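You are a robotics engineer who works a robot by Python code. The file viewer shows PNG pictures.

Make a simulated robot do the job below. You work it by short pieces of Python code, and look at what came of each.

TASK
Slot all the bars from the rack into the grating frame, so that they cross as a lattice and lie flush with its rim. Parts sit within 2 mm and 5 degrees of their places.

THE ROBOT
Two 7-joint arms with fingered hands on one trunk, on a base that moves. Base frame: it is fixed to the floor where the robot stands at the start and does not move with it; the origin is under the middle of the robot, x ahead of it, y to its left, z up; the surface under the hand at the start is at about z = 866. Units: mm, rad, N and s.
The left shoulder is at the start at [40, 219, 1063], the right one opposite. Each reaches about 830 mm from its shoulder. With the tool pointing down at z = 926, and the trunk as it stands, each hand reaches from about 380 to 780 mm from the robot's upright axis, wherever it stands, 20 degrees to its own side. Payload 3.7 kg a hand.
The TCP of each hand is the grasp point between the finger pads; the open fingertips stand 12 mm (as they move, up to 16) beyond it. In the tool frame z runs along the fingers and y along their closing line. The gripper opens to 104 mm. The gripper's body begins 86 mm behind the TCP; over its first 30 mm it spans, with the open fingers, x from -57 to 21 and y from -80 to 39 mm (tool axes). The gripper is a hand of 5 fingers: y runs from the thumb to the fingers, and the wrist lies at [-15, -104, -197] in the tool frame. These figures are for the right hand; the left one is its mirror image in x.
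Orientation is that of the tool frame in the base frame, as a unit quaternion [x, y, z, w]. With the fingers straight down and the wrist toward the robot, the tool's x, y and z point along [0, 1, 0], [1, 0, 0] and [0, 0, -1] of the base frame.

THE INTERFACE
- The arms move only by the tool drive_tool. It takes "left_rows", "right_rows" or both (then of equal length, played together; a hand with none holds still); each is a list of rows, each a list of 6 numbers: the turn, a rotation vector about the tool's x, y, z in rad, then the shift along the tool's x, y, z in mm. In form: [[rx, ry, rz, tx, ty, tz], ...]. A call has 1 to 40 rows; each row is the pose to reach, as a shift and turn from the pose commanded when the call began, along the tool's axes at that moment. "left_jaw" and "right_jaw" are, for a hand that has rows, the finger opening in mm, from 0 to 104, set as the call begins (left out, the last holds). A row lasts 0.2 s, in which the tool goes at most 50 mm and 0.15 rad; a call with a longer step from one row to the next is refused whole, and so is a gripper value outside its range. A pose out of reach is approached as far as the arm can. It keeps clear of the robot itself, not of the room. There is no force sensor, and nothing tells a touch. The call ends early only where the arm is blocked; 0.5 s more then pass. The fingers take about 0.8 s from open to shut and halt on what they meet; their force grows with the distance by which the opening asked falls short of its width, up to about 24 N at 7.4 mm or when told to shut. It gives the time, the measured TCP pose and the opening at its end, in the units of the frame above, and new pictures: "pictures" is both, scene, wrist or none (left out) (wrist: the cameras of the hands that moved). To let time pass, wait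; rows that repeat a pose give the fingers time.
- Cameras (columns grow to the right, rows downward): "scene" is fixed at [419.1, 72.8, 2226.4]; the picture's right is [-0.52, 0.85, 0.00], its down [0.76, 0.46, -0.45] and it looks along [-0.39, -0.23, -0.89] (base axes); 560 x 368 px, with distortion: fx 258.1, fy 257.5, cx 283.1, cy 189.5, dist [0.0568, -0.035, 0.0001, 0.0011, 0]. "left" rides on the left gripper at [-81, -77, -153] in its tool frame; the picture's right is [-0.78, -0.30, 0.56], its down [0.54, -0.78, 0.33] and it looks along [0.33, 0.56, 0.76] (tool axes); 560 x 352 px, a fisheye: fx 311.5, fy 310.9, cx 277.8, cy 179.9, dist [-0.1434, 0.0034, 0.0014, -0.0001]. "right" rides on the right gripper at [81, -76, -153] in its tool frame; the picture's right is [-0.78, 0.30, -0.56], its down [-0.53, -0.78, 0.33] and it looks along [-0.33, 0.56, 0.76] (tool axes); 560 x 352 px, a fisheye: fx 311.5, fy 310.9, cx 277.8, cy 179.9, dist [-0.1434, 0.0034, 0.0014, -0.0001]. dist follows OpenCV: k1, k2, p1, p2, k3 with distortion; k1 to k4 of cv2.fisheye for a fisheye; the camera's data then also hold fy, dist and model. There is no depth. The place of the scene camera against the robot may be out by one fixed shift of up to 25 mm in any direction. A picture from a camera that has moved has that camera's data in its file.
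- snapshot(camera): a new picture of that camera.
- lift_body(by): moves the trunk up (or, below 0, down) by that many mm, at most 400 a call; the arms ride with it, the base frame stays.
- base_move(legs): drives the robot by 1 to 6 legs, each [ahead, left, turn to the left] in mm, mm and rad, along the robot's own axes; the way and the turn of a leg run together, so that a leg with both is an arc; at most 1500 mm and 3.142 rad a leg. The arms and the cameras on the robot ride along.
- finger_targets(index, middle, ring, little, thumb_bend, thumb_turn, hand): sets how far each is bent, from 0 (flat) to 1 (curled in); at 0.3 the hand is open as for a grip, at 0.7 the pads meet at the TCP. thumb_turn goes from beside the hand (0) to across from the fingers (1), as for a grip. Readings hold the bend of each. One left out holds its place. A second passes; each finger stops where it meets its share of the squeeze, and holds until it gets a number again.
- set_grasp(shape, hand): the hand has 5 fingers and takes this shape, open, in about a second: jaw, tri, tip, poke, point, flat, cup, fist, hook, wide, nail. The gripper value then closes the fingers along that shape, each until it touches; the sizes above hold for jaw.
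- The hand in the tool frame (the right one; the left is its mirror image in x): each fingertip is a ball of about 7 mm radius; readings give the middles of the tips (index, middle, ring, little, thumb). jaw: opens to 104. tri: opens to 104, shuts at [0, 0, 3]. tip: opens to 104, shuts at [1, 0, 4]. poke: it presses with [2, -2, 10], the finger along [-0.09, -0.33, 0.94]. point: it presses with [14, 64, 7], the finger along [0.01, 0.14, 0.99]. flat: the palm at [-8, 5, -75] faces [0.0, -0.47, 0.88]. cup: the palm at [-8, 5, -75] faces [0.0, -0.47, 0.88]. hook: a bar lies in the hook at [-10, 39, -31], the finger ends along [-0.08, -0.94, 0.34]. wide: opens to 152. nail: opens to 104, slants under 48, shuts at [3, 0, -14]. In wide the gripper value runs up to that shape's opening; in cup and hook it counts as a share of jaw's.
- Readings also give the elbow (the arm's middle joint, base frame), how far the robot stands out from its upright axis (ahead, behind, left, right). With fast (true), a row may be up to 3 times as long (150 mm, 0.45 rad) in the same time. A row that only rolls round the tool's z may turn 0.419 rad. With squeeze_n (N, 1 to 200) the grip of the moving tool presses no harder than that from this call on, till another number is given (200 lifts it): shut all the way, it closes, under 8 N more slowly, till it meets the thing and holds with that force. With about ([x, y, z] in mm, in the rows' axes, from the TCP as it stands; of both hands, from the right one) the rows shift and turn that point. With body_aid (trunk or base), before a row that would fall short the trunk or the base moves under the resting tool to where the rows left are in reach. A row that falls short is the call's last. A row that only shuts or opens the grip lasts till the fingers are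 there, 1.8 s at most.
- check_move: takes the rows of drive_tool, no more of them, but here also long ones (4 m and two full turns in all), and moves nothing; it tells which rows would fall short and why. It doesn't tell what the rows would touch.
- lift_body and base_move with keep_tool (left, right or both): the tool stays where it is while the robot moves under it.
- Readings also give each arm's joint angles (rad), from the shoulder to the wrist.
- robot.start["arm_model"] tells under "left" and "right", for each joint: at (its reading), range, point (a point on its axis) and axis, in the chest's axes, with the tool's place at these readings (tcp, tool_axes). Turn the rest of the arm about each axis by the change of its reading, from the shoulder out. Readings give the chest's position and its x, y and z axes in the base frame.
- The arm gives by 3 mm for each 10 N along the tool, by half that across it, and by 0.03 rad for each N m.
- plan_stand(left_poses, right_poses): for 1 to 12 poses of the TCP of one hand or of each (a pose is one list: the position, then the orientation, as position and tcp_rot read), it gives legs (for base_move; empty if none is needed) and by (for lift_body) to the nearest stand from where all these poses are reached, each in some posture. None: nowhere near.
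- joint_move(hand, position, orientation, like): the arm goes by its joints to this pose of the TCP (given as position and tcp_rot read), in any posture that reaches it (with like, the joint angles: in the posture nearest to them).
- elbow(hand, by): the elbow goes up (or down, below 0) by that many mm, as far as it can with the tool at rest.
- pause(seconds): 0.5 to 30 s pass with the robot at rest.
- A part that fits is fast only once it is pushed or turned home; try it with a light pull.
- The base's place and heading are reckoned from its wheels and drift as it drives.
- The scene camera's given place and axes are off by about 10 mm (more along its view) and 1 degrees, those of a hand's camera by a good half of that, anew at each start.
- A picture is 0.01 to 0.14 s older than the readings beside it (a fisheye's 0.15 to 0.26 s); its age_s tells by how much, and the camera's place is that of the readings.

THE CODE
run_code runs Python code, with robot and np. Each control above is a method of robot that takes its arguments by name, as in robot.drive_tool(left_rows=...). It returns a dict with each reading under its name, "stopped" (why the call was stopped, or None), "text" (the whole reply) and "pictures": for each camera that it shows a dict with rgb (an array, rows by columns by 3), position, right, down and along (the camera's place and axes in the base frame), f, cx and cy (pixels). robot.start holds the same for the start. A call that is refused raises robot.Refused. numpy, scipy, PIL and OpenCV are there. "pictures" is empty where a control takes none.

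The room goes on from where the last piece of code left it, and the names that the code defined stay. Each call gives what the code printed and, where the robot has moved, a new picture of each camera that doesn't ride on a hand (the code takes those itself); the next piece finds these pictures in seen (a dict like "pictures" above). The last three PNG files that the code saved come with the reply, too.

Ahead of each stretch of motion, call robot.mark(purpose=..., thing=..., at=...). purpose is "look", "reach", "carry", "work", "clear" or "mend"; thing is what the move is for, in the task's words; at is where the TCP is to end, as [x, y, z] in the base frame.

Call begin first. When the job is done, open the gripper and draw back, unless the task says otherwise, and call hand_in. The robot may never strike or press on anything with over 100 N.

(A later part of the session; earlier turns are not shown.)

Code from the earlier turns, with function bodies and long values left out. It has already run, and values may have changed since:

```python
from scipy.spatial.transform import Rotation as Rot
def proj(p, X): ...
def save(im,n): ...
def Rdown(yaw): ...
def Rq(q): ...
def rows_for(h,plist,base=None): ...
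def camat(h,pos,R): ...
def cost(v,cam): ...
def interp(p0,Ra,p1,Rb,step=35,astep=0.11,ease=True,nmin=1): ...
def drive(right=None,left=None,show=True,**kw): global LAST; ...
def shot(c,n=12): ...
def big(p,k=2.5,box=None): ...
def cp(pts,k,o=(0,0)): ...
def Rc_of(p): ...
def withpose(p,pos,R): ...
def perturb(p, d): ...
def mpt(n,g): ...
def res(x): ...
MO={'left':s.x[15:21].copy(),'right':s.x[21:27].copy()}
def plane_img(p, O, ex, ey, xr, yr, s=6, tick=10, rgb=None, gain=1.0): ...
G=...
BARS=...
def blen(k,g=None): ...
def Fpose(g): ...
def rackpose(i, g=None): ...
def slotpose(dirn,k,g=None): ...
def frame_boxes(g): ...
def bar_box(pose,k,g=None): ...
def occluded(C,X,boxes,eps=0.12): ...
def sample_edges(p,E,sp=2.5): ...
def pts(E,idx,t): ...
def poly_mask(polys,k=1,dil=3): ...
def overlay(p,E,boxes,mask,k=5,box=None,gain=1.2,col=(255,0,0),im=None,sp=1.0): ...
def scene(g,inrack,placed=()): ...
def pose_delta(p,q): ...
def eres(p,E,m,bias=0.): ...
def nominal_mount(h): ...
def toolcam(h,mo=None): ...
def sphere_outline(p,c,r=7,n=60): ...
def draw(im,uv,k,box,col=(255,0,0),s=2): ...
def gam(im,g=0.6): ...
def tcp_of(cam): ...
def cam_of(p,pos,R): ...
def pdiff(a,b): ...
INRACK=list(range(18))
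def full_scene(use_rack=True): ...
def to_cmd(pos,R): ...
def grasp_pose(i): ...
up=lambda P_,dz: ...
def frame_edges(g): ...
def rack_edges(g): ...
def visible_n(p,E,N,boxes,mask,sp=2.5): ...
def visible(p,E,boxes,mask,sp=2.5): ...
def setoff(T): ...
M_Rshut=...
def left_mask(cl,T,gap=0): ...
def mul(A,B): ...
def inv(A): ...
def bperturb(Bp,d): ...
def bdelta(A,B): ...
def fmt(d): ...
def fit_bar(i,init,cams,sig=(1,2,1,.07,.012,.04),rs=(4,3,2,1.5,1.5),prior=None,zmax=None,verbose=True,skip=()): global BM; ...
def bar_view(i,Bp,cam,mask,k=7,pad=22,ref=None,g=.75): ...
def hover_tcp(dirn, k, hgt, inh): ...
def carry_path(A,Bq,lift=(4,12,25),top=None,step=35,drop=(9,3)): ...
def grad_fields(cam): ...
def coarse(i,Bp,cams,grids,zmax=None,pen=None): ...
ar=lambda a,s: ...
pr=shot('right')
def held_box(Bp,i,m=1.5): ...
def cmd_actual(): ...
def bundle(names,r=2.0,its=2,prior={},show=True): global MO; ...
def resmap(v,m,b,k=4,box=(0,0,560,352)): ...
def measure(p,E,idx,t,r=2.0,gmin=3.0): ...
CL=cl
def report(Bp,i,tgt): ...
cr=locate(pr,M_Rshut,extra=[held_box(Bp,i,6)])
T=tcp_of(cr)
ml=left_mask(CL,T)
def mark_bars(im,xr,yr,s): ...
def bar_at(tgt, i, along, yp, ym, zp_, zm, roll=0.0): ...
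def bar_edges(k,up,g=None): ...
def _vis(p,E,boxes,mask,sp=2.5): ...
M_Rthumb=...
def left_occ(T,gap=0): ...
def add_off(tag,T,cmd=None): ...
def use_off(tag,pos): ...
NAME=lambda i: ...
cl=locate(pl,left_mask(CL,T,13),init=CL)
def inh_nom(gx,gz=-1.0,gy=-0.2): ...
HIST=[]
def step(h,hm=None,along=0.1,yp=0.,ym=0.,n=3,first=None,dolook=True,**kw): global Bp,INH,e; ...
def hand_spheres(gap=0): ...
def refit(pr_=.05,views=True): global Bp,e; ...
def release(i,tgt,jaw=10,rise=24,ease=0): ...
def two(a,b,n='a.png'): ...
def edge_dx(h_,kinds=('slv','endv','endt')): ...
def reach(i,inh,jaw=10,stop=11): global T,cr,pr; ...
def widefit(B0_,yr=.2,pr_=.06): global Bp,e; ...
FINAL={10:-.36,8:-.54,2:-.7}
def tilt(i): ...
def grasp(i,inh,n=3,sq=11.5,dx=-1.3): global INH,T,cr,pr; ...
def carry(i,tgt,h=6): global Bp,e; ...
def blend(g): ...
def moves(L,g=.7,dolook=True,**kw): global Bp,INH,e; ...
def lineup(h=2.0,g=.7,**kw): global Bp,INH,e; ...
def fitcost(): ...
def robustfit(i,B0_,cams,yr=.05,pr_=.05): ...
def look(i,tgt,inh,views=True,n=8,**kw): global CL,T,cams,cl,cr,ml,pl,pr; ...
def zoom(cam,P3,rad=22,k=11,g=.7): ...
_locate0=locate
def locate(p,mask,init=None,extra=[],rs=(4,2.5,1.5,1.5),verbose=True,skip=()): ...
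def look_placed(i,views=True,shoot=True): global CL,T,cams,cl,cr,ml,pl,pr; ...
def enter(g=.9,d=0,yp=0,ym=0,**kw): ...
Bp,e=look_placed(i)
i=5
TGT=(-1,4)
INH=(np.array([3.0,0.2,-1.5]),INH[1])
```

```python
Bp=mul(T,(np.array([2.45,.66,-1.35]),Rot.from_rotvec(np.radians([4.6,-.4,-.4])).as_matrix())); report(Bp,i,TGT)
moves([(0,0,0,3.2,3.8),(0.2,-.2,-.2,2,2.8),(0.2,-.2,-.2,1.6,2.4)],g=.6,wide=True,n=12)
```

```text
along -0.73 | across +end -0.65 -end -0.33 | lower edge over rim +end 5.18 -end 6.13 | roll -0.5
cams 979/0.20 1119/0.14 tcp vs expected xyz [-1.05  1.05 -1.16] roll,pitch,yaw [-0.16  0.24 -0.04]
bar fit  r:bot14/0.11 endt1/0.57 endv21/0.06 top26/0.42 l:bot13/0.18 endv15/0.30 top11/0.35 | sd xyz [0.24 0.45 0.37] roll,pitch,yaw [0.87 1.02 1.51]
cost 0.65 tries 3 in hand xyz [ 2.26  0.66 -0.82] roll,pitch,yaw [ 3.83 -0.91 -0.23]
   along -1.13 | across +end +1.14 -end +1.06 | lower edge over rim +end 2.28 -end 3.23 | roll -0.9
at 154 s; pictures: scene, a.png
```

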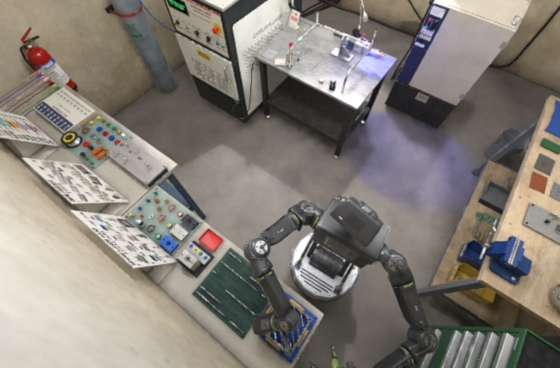

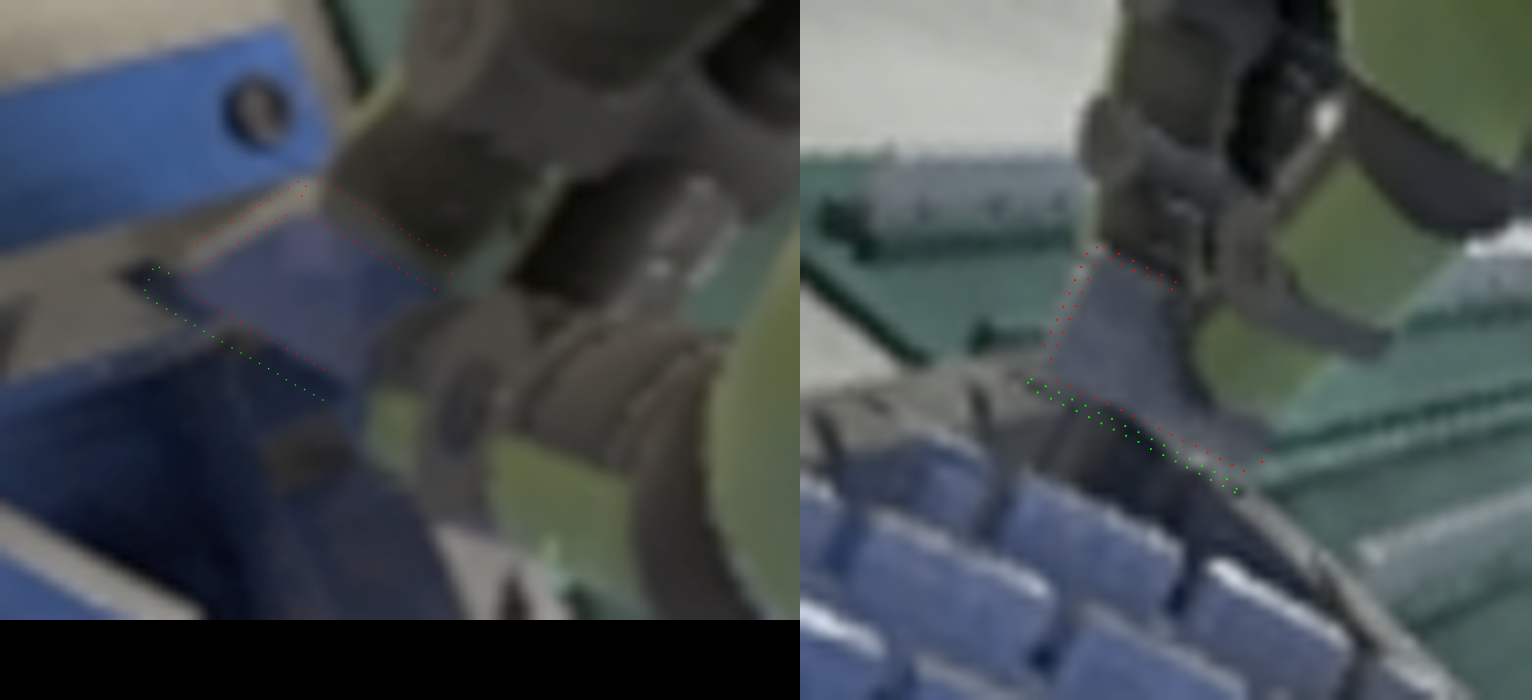

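```python
Bp=mul(T,(np.array([2.35,.66,-1.1]),Rot.from_rotvec(np.radians([4.3,-.6,-.3])).as_matrix())); report(Bp,i,TGT)
moves([(0,0,0,1.2,1.9),(0,-.1,-.1,0,.7),(.1,-.3,-.3,-1.2,-.7),(.2,-.4,-.4,-2.2,-2),(.1,-.2,-.2,-3.2,-3.2)],g=.8,wide=True,n=12)
```

```text
along -0.93 | across +end +0.93 -end +0.90 | lower edge over rim +end 2.63 -end 3.41 | roll -0.5
cams 953/0.21 1106/0.14 tcp vs expected xyz [-0.09 -0.02  1.45] roll,pitch,yaw [ 0.36 -0.49  0.39]
bar fit  r:bot9/0.09 endv16/0.09 top26/0.28 l:bot9/0.08 endv12/0.33 top12/0.37 | sd xyz [0.27 0.51 0.42] roll,pitch,yaw [1.03 1.57 1.97]
cost 0.72 tries 3 in hand xyz [ 2.45  0.75 -1.25] roll,pitch,yaw [ 3.5  -1.35 -1.11]
   along -0.31 | across +end +0.05 -end +0.24 | lower edge over rim +end -4.85 -end -4.17 | roll -0.4
at 156 s; pictures: scene, a.png
```

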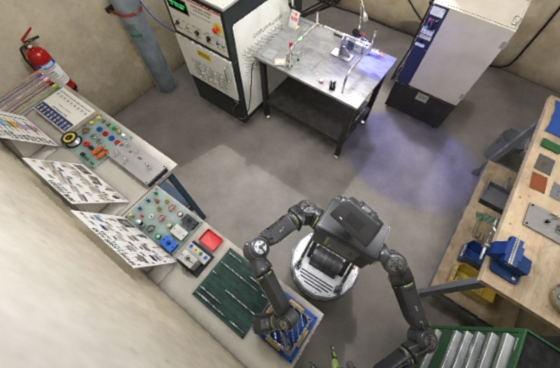

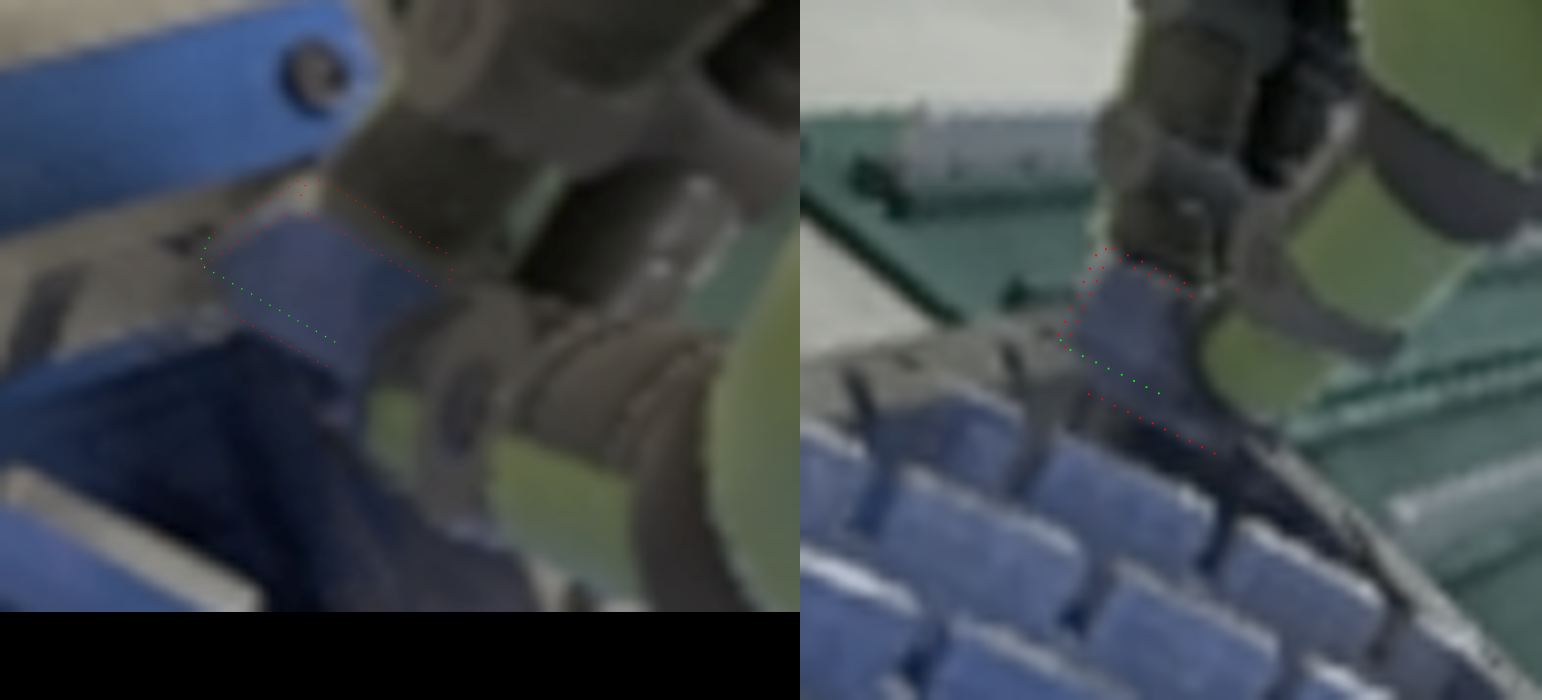

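```python
release(i,TGT,rise=16); Bp,e=look_placed(i); FINAL[i]=e[0]
```

```text
[[9.1, 11.6, 4.0], [-9.1, 11.4, 3.2]] [0.5, -13.1, 2.9]
cams 997/0.20 1140/0.14 tcp vs expected xyz [-0.9  -0.21  2.27] roll,pitch,yaw [ 0.4  -0.53  0.33]
cost 0.49 w 42   along -0.06 | across +end +0.39 -end +0.47 | lower edge over rim +end -20.57 -end -20.50 | roll -0.8
cost 0.57 w 56   along +0.85 | across +end +0.11 -end +0.53 | lower edge over rim +end -19.80 -end -20.80 | roll -1.0
bar fit  r:bot17/0.07 endt2/0.79 slv6/0.51 top17/0.17 l:slv4/0.17 top10/0.25 | sd xyz [0.43 0.29 0.48] roll,pitch,yaw [0.58 1.88 0.92]
   along -0.06 | across +end +0.42 -end +0.52 | lower edge over rim +end -20.60 -end -20.59 | roll -0.8
at 158 s; pictures: scene, b.png
```

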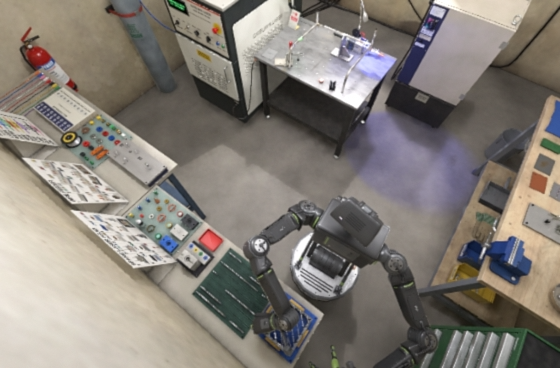

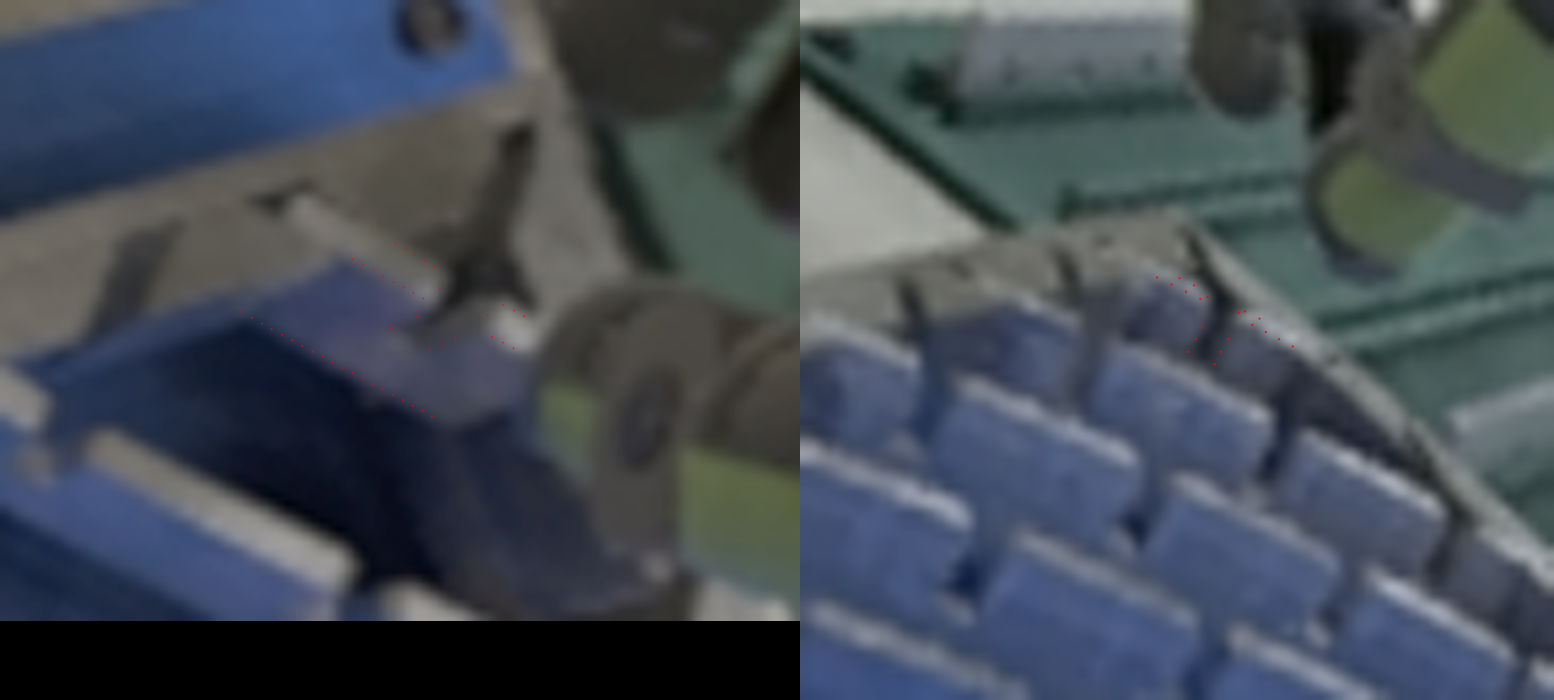

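```python
print(FINAL); print(CL['position'],CL['along'])
for j in INRACK: print(j,BARS[j],rackpose(j)[0])
for k in range(-4,5): print(k,slotpose(1,k)[0])
```

```text
{10: -0.36, 8: -0.54, 2: -0.7, 11: np.float64(0.0020192314697737856), 4: np.float64(-0.4676187110293313), 16: np.float64(-0.05858613037287341), 15: np.float64(-0.24796964006611688), 7: np.float64(-0.5524679796981005), 5: np.float64(-0.058380647766803406)}
[ 443.86  370.57 1034.19] [ 0.3  -0.43 -0.85]
0 (0, 1, 3, 0) [576.4  -81.63 886.75]
1 (0, -1, 1, 0) [ 563.22 -242.31  886.75]
3 (1, -1, 2, 0) [ 532.27 -265.76  886.75]
6 (3, 1, 1, 0) [ 485.68 -126.18  886.75]
9 (4, -1, 4, 0) [ 441.55 -310.31  886.75]
12 (6, 1, 4, 0) [405.56 -41.62 886.75]
13 (6, -1, 0, 0) [ 392.37 -202.29  886.75]
14 (7, 1, 2, 0) [372.49 -90.89 886.75]
17 (8, -1, 3, 0) [ 328.36 -275.02  886.75]
-4 [371.28  34.53 897.  ]
-3 [391.04  51.29 897.  ]
-2 [410.79  68.05 897.  ]
-1 [430.55  84.81 897.  ]
0 [450.31 101.57 897.  ]
1 [470.06 118.33 897.  ]
2 [489.82 135.09 897.  ]
3 [509.58 151.86 897.  ]
4 [529.33 168.62 897.  ]
at 158 s; pictures: none, as the robot has not moved
```

```python
PLAN=[(12,-4),(17,-3),(14,-2),(6,-1),(13,0),(1,1),(3,2),(0,3),(9,4)]
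for j,k in PLAN:
    inh=inh_nom(4.6); a=mul(rackpose(j),inv(inh)); b=mul(slotpose(1,k),inv(inh))
    path=[up(a,45),a,up(a,45),up(b,35),up(b,13)]
    print(j,k,robot.check_move(right_rows=rows_for('right',path))['text'][:200])
    Tt=up(b,23); Bq=mul(Tt,inh); e_,n_=bar_edges(abs(k),0); n_=np.array(n_); E=e_@Bq[1].T+Bq[0]
    idx,t=_vis(CL,E,frame_boxes(G)+[bar_box(Bq,abs(k))],left_occ(Tt),1.5); xs=pts(e_,idx,t)[:,0]
    print('    left sees',len(idx),{a_:int((n_[idx]==a_).sum()) for a_ in set(n_[idx])},np.histogram(xs,bins=np.arange(-130,131,26))[0])
```

```text
12 -4 every row is in reach
right fingertips at the last pose, as now bent (base frame): [[376.0, 46.0, 906.0], [388.0, 32.0, 906.0], [380.0, 4.0, 963.0], [385.0, -6.0, 970.0], [363.0, 23.0, 905.0]]
    left sees 38 {np.str_('slv'): 2, np.str_('bot'): 10, np.str_('top'): 9, np.str_('endv'): 16, np.str_('endt'): 1} [ 0  0  0  0  8 30  0  0  0  0]
17 -3 every row is in reach
right fingertips at the last pose, as now bent (base frame): [[396.0, 63.0, 906.0], [408.0, 49.0, 906.0], [400.0, 21.0, 963.0], [405.0, 11.0, 970.0], [383.0, 40.0, 905.0]]
    left sees 96 {np.str_('slv'): 8, np.str_('bot'): 29, np.str_('top'): 35, np.str_('endv'): 23, np.str_('endt'): 1} [ 0  0  0 13 11 33 39  0  0  0]
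14 -2 every row is in reach
right fingertips at the last pose, as now bent (base frame): [[416.0, 80.0, 906.0], [428.0, 66.0, 906.0], [419.0, 38.0, 963.0], [425.0, 28.0, 970.0], [403.0, 56.0, 905.0]]
    left sees 172 {np.str_('slv'): 20, np.str_('bot'): 49, np.str_('top'): 76, np.str_('endv'): 25, np.str_('endt'): 2} [ 0  0 27 12 10 37 43 43  0  0]
6 -1 every row is in reach
right fingertips at the last pose, as now bent (base frame): [[436.0, 96.0, 906.0], [447.0, 83.0, 906.0], [439.0, 55.0, 963.0], [444.0, 45.0, 970.0], [422.0, 73.0, 905.0]]
    left sees 248 {np.str_('slv'): 29, np.str_('bot'): 69, np.str_('top'): 121, np.str_('endv'): 27, np.str_('endt'): 2} [ 0 30 25 10 10 38 43 44 48  0]
13 0 every row is in reach
right fingertips at the last pose, as now bent (base frame): [[455.0, 113.0, 906.0], [467.0, 99.0, 906.0], [459.0, 72.0, 963.0], [464.0, 62.0, 970.0], [442.0, 90.0, 905.0]]
    left sees 324 {np.str_('slv'): 44, np.str_('bot'): 90, np.str_('top'): 160, np.str_('endv'): 28, np.str_('endt'): 2} [28 32 13 11 10 40 43 47 48 52]
1 1 every row is in reach
right fingertips at the last pose, as now bent (base frame): [[475.0, 130.0, 906.0], [487.0, 116.0, 906.0], [479.0, 88.0, 963.0], [484.0, 78.0, 970.0], [462.0, 107.0, 905.0]]
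    left sees 216 {np.str_('slv'): 31, np.str_('bot'): 62, np.str_('top'): 94, np.str_('endv'): 28, np.str_('endt'): 1} [ 0 10  9  6  8 40 44 47 52  0]
3 2 every row is in reach
right fingertips at the last pose, as now bent (base frame): [[495.0, 147.0, 906.0], [507.0, 133.0, 906.0], [498.0, 105.0, 963.0], [503.0, 95.0, 970.0], [482.0, 124.0, 905.0]]
    left sees 143 {np.str_('slv'): 19, np.str_('bot'): 32, np.str_('top'): 67, np.str_('endv'): 24, np.str_('endt'): 1} [ 0  0  0  0  7 39 46 51  0  0]
0 3 every row is in reach
right fingertips at the last pose, as now bent (base frame): [[515.0, 163.0, 906.0], [526.0, 150.0, 906.0], [518.0, 122.0, 964.0], [523.0, 112.0, 970.0], [501.0, 140.0, 905.0]]
    left sees 100 {np.str_('slv'): 11, np.str_('bot'): 18, np.str_('top'): 46, np.str_('endv'): 24, np.str_('endt'): 1} [ 0  0  0  0 12 39 49  0  0  0]
9 4 every row is in reach
right fingertips at the last pose, as now bent (base frame): [[534.0, 180.0, 906.0], [546.0, 167.0, 906.0], [538.0, 139.0, 964.0], [543.0, 129.0, 970.0], [521.0, 157.0, 905.0]]
    left sees 58 {np.str_('slv'): 4, np.str_('bot'): 7, np.str_('top'): 23, np.str_('endv'): 22, np.str_('endt'): 2} [ 0  0  0  0 15 43  0  0  0  0]
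at 158 s; pictures: scene
```

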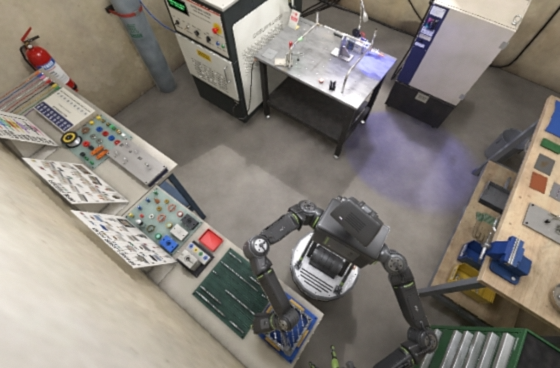

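```python
i=12; TGT=(1,-4); INH=inh_nom(3.5); print(BARS[i],NAME(i))
reach(i,INH); grasp(i,INH,dx=-.5)
save(bar_view(i,mul(T,INH),cr,M_Rthumb),'c.png')
```

```text
(6, 1, 4, 0) 31 mm notch-down bar
cam 1596/0.20 tcp vs aim xyz [-1.15 -0.97  0.02] roll,pitch,yaw [0.14 0.06 0.21] [2.101, 0.958, -2.096, 2.292, -2.161, 1.213, -1.588]
cam 1556/0.20 tcp vs aim xyz [ 0.26 -0.43  0.23] roll,pitch,yaw [0.16 0.05 0.25] [[9.5, 6.1, 4.1], [-8.2, 7.3, 2.5]] [-0.4, -7.4, 3.2]
vs rack xyz [-0.54  1.73 -0.09] roll,pitch,yaw [ 3.46 -0.02 -0.29] | in hand xyz [ 2.7   1.94 -1.17] roll,pitch,yaw [ 8.5  -0.07 -0.54]
at 163 s; pictures: scene, c.png
```

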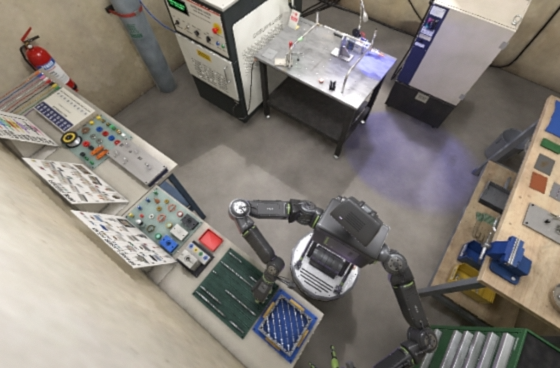

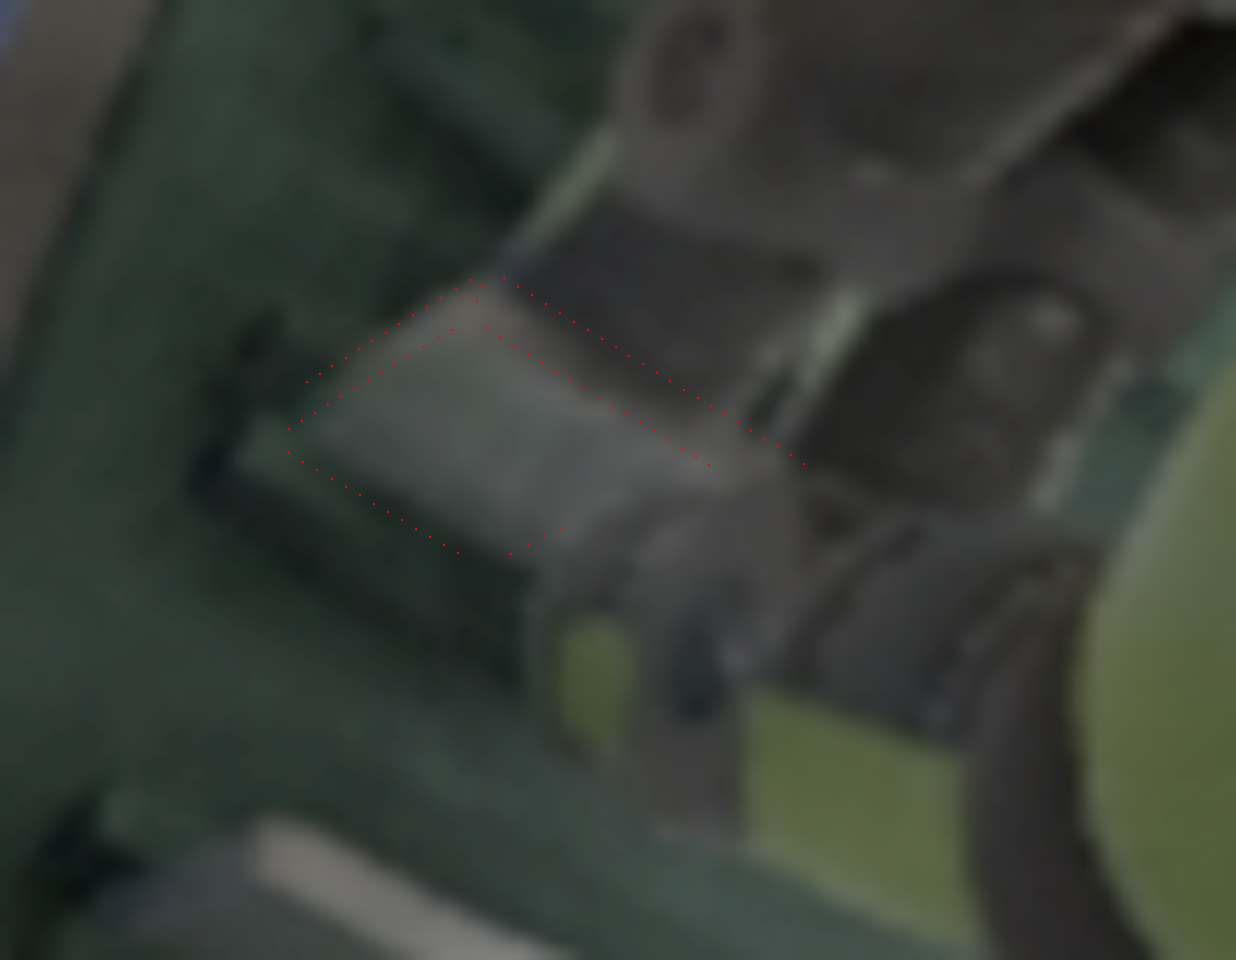

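```python
INH=(np.array([2.8,0.9,-1.6]),INH[1]); carry(i,TGT,h=6.5)
E,N,B=full_scene(); save(np.vstack([overlay(cr,E,B,M_Rshut,2,(0,0,560,352),sp=3),overlay(cl,E,B,ml,2,(0,0,560,352),sp=3)]),'c.png')
```

```text
[[9.5, 6.1, 4.1], [-9.2, 5.4, 4.4]] [-0.4, -7.4, 3.2] [2.135, 0.983, -2.035, 2.267, -1.81, 0.782, -2.429]
cams 1004/0.21 1105/0.14 tcp vs expected xyz [-0.63  0.03 -3.61] roll,pitch,yaw [-0.25  0.05 -0.  ]
bar fit  r:bot11/0.09 endt1/0.25 endv16/0.36 slv2/0.48 top27/0.28 l:bot10/0.15 endv12/0.39 slv2/0.75 top7/0.40 | sd xyz [0.26 0.29 0.3 ] roll,pitch,yaw [0.71 1.13 1.23]
cost 0.89 tries 3 in hand xyz [ 3.21  0.9  -2.  ] roll,pitch,yaw [ 6.83  0.37 -1.12]
   along -0.30 | across +end -1.15 -end -0.52 | lower edge over rim +end 10.62 -end 11.19 | roll +1.4
at 166 s; pictures: scene, a.png, c.png
```

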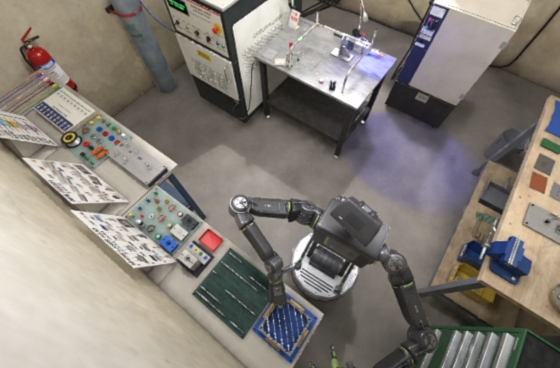

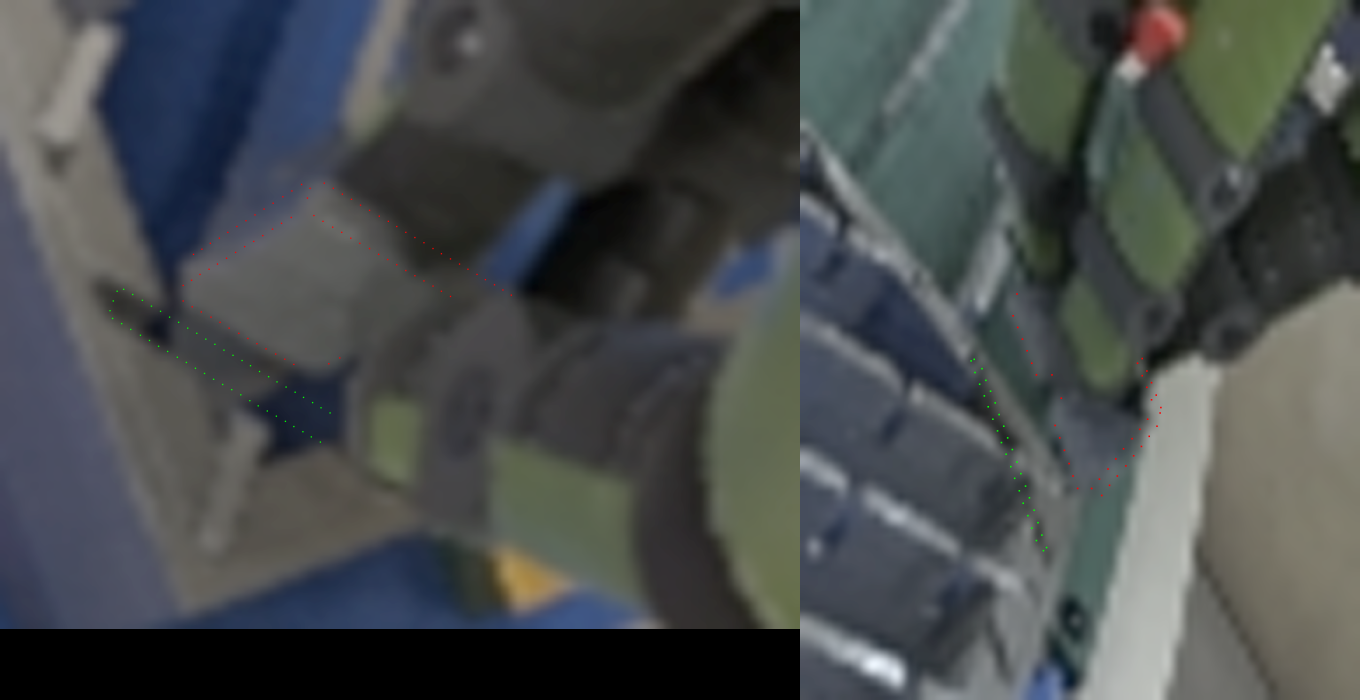

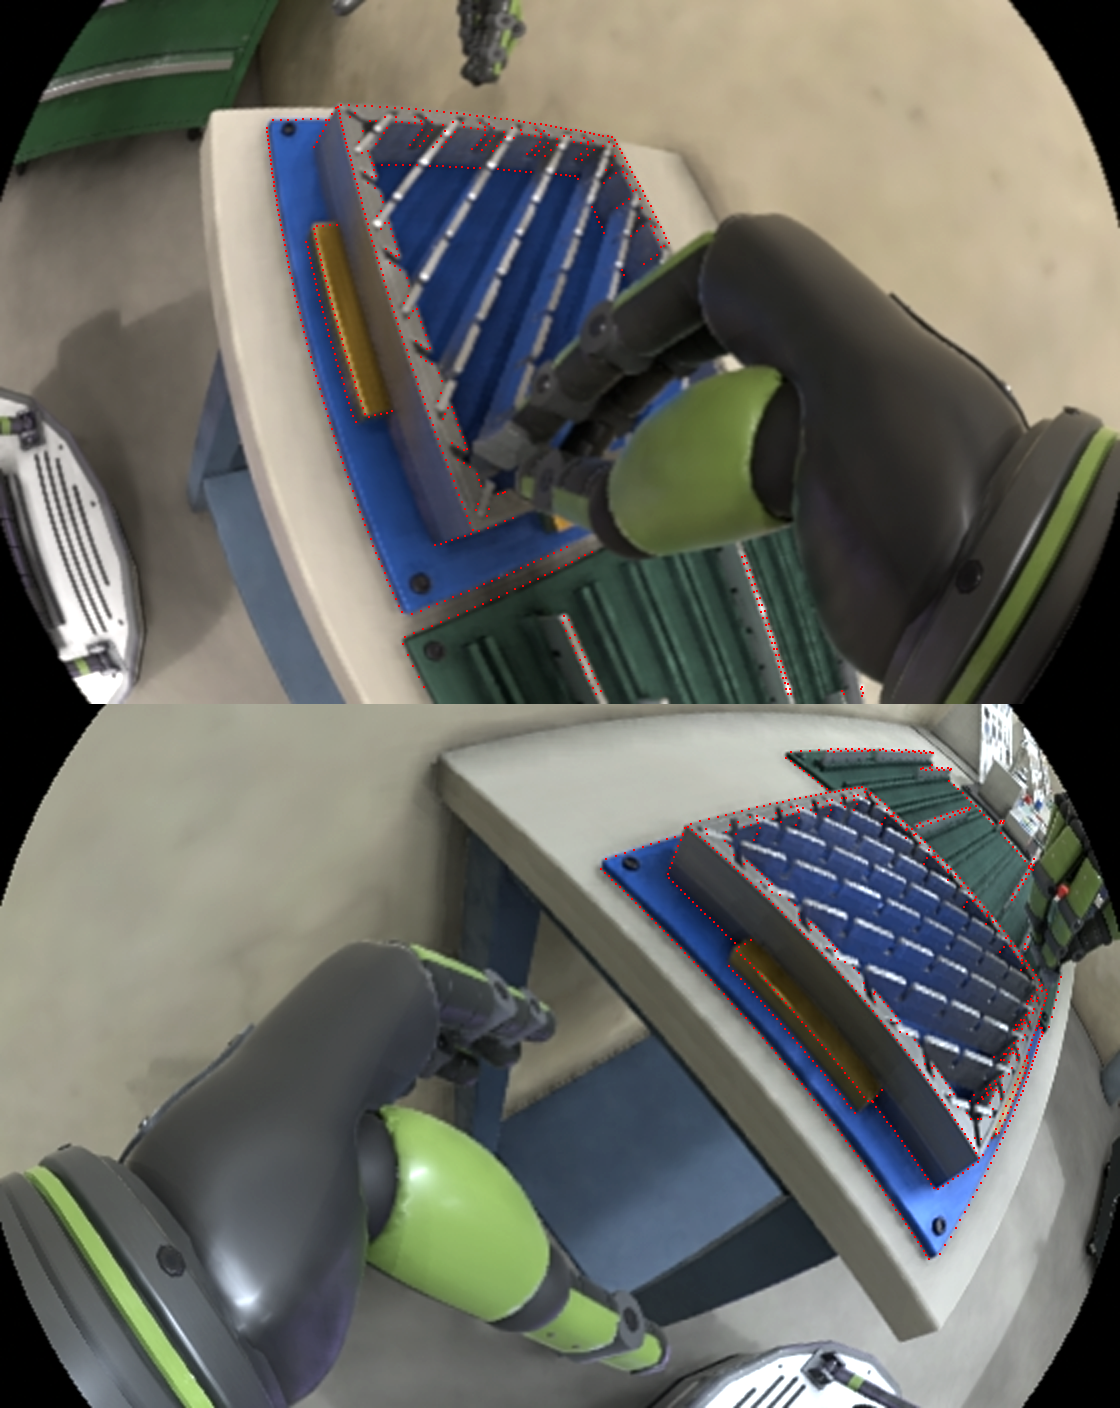

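```python
Bp=mul(T,(np.array([3.1,.8,-1.85]),Rot.from_rotvec(np.radians([6.5,.2,-.6])).as_matrix())); report(Bp,i,TGT)
moves([(0,0,0,7,7.5),(0,0,0,3.8,4.4),(0,0,0,2.3,3.0)],g=.9,wide=True,n=12)
```

```text
along -0.46 | across +end -0.97 -end -0.63 | lower edge over rim +end 10.42 -end 11.08 | roll +1.1
cams 742/0.21 1079/0.14 tcp vs expected xyz [3.86 3.06 2.  ] roll,pitch,yaw [ 0.2   0.22 -0.19]
bar fit  r:bot11/0.38 endt1/0.77 endv18/0.47 slv1/0.70 top25/0.69 l:bot10/0.32 endv15/0.38 top8/0.23 | sd xyz [0.29 0.33 0.34] roll,pitch,yaw [1.19 1.38 1.61]
cost 1.16 tries 3 in hand xyz [ 2.94  0.92 -2.46] roll,pitch,yaw [ 5.08 -1.3  -0.55]
   along +3.18 | across +end +3.77 -end +3.80 | lower edge over rim +end 0.86 -end 2.27 | roll -1.2
at 167 s; pictures: scene, a.png
```

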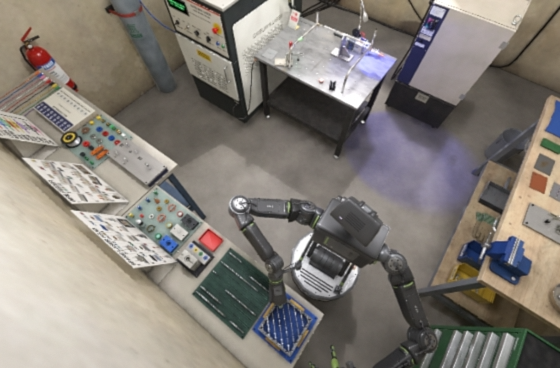

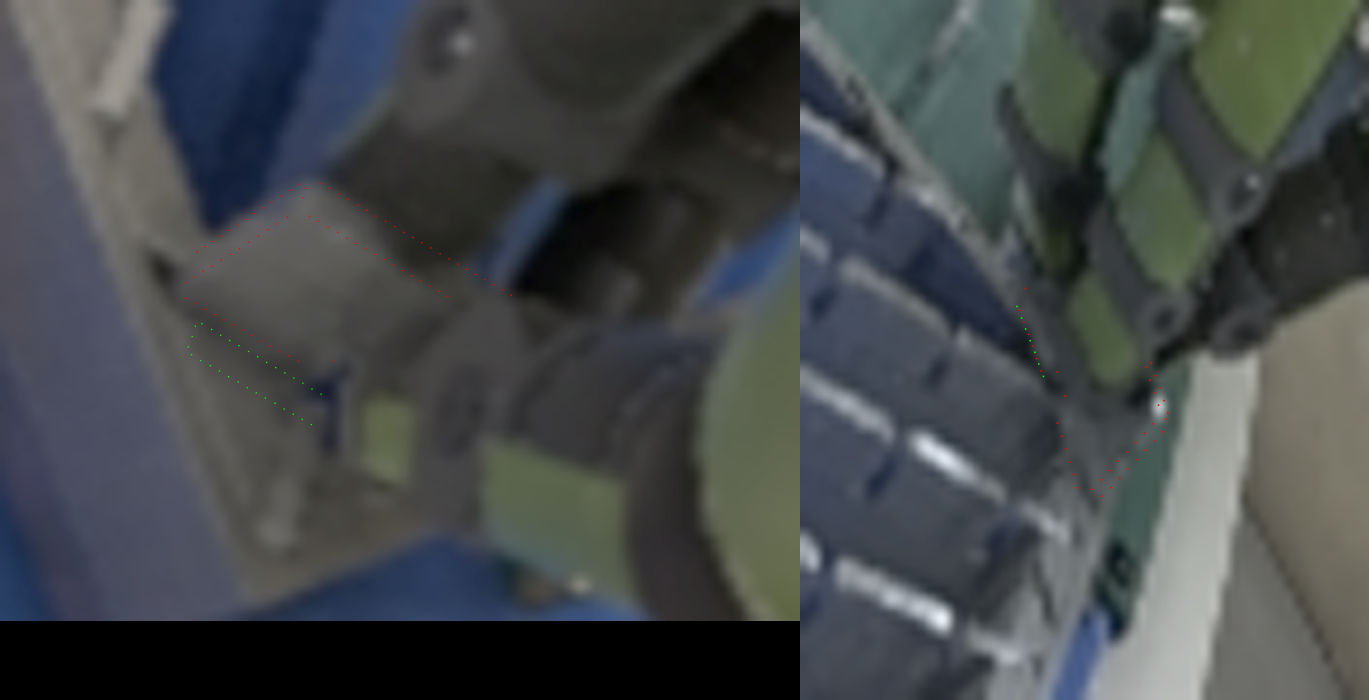

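```python
def _score(c): return c['fit'][0]/(.25+c['fit'][1])
def locate(p,mask,init=None,extra=[],rs=(4,2.5,1.5,1.5),verbose=True,skip=()):
    if p['hand']=='left':
        c=_locate0(p,mask,init,extra,rs,verbose,skip)
        if c['fit'][1]>.2:
            c2=_locate0(p,mask,init,extra,(6,4,2.5,1.5,1.5),verbose,skip)
            if _score(c2)>_score(c): c=c2
        return c
    ex=cam_of(p,*cmd_actual())
    C=[_locate0(p,mask,ini,extra,rs2,False,skip) for ini,rs2 in [(init,rs),(ex,rs),(init,(7,4,2.5,1.5,1.5)),(ex,(7,4,2.5,1.5,1.5))]]
    if verbose or max(map(_score,C))>1.08*min(map(_score,C)): print('  loc',[(c['fit'][0],round(c['fit'][1],2)) for c in C])
    return max(C,key=_score)
HIST.pop()
Bp,e=look(i,TGT,INH,wide=True,n=12)
print('reading-based',fmt(bdelta(T,tcp_of(perturb(pr,MO['right'])))))
```

```text
loc [(739, 0.21), (1009, 0.24), (800, 0.26), (1009, 0.24)]
cams 1009/0.24 1087/0.15 tcp vs expected xyz [ 0.31 -0.25  2.18] roll,pitch,yaw [ 0.21  0.02 -0.08]
bar fit  r:bot5/0.90 endt1/0.30 endv21/0.49 slv1/0.72 top28/0.47 l:bot8/0.14 endv14/0.30 slv2/0.56 top7/0.36 | sd xyz [0.24 0.32 0.35] roll,pitch,yaw [1.61 1.28 1.45]
cost 1.06 tries 3 in hand xyz [ 2.89  1.22 -1.75] roll,pitch,yaw [ 5.99 -1.17 -1.13]
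   along -0.45 | across +end +0.38 -end +0.68 | lower edge over rim +end -0.30 -end 1.15 | roll -0.3
reading-based xyz [ 3.74  1.85 -1.05] roll,pitch,yaw [ 0.05 -0.04 -0.1 ]
at 167 s; pictures: a.png
```

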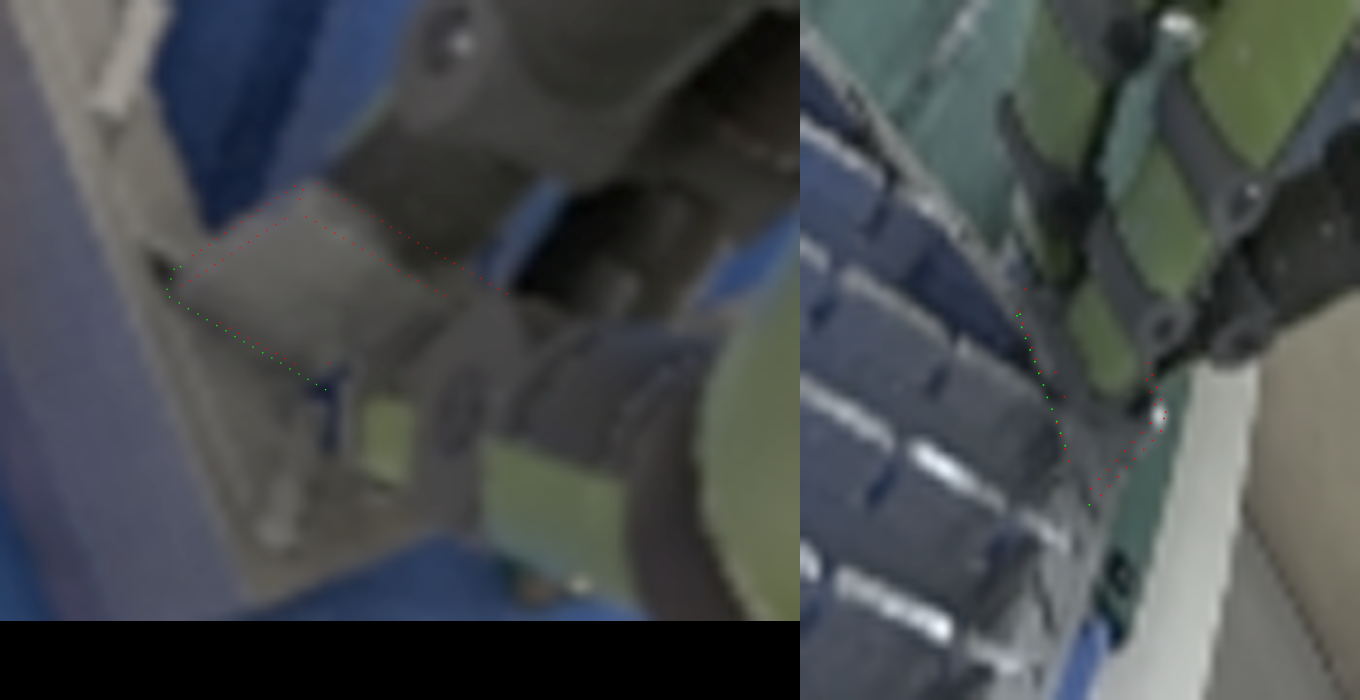

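```python
Bp=mul(T,(np.array([3.0,.9,-1.85]),Rot.from_rotvec(np.radians([6.3,-.2,-.7])).as_matrix())); report(Bp,i,TGT)
moves([(0,0,0,-1.2,-.8),(0.1,.1,.1,-2.6,-2.4),(0,0,0,-3.8,-3.8)],g=.75,wide=True,n=12)
```

```text
along +0.01 | across +end +0.05 -end +0.14 | lower edge over rim +end 0.01 -end 0.92 | roll +0.0
  loc [(959, 0.37), (997, 0.22), (998, 0.23), (997, 0.22)]
cams 997/0.22 1080/0.13 tcp vs expected xyz [ 0.04  0.41 -0.27] roll,pitch,yaw [-0.1  -0.2   0.17]
bar fit  r:endv17/0.54 slv1/0.20 top28/0.49 l:bot2/0.82 endv11/0.46 slv1/0.46 top7/0.21 | sd xyz [0.29 0.45 0.52] roll,pitch,yaw [2.43 1.84 1.79]
cost 1.24 tries 3 in hand xyz [ 2.75  0.59 -1.03] roll,pitch,yaw [ 7.49 -1.14 -1.  ]
   along -0.60 | across +end -0.24 -end -0.20 | lower edge over rim +end -4.65 -end -4.03 | roll +1.1
at 168 s; pictures: scene, a.png
```

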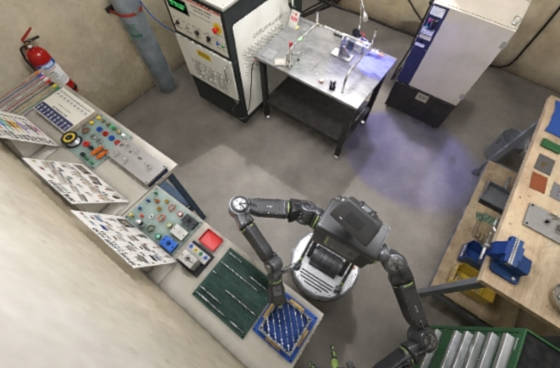

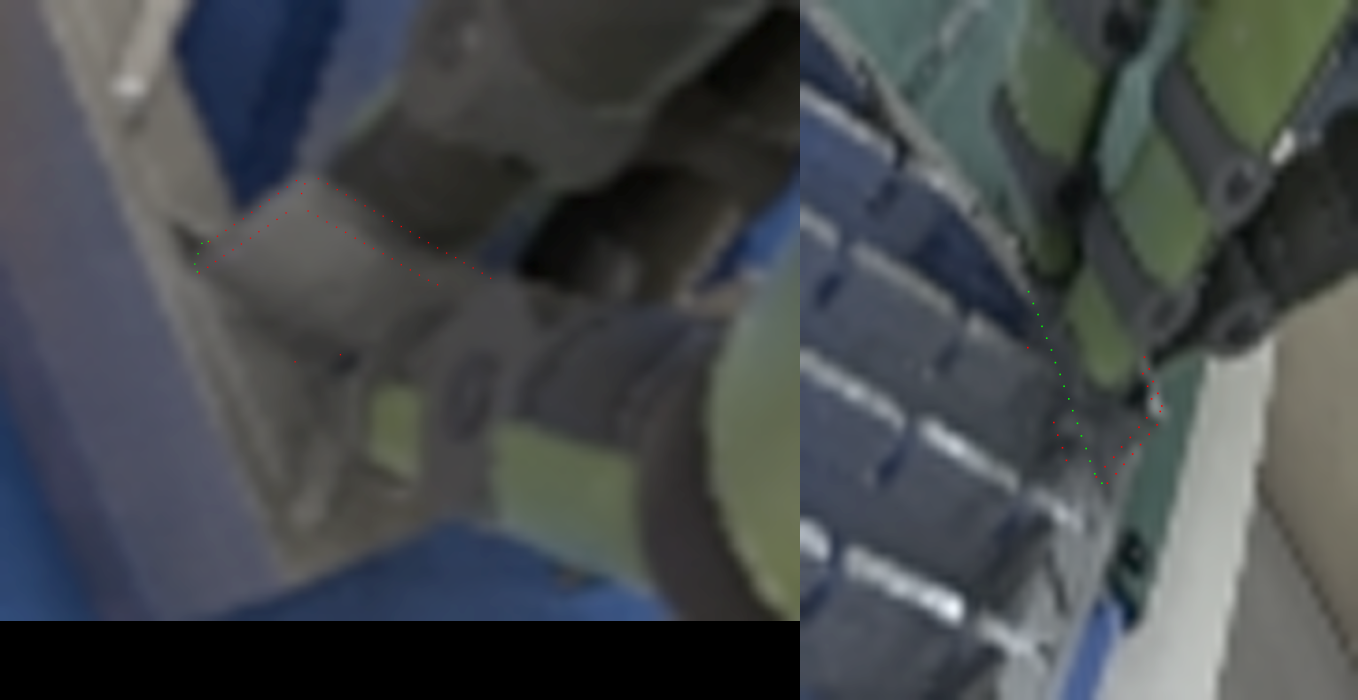

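```python
def cmp_hand(hs,box=None,k=10):
    h=hs[-1]; u,v=proj(h['cr'],np.array([h['T'][0]+h['T'][1]@[12,0,5]]))[0].round().astype(int); box=box or (u-28,v-22,u+28,v+22); out=[]
    for h in hs:
        im=big(h['cr']['f32'],k,box); lo,hi=np.percentile(im,[1,99]); im=(np.clip((im-lo)/(hi-lo),0,1)**.8*255).astype(np.uint8)
        im[::100,:]=(255,0,0); im[:,::100]=(255,0,0); out.append(im)
    return np.hstack(out)
save(cmp_hand(HIST[-3:]),'b.png')
```

```text
at 168 s; pictures: b.png
```

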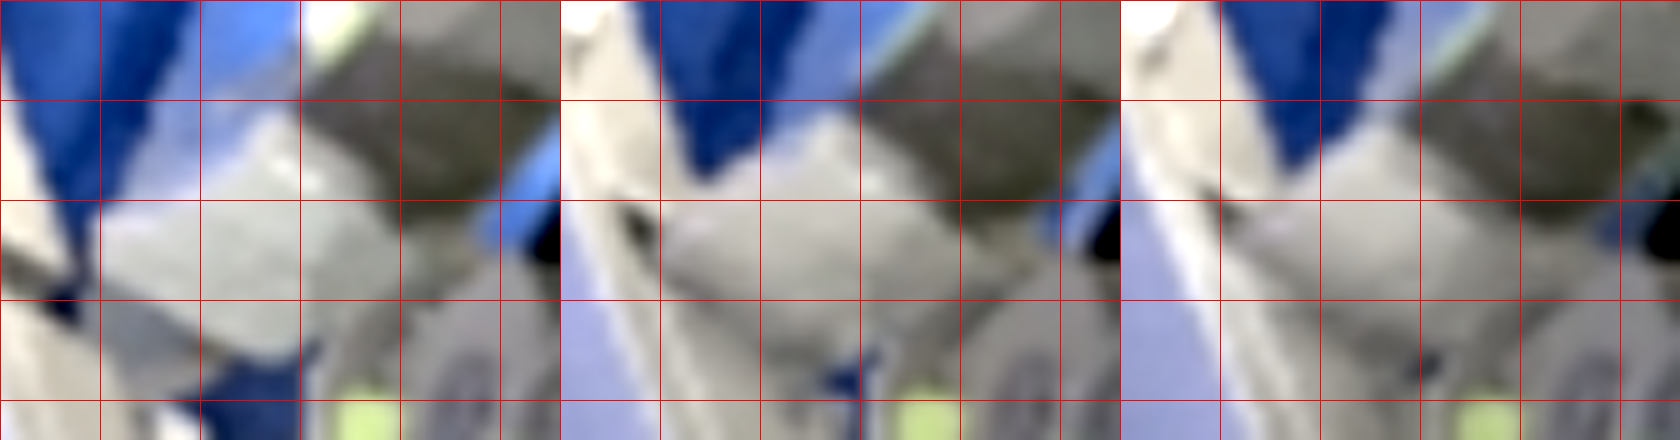

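```python
release(i,TGT,rise=16); Bp,e=look_placed(i); FINAL[i]=e[0]
```

```text
[[9.0, 11.5, 4.3], [-9.2, 13.7, 3.4]] [-0.4, -12.8, 2.9]
  loc [(731, 0.19), (970, 0.21), (768, 0.29), (968, 0.2)]
cams 968/0.20 1116/0.13 tcp vs expected xyz [ 0.17 -1.36  2.68] roll,pitch,yaw [-0.02  0.12  0.22]
cost 0.57 w 40   along -0.17 | across +end +0.23 -end -0.04 | lower edge over rim +end -19.99 -end -20.50 | roll +0.3
cost 0.62 w 42   along +0.68 | across +end +0.04 -end +0.19 | lower edge over rim +end -19.27 -end -21.38 | roll +0.1
bar fit  r:endt1/0.16 top27/0.19 l:slv2/0.49 top19/0.28 | sd xyz [0.48 0.2  0.29] roll,pitch,yaw [1.66 1.54 0.89]
   along -0.51 | across +end +0.21 -end -0.20 | lower edge over rim +end -20.00 -end -20.57 | roll +0.5
at 170 s; pictures: scene, b.png
```

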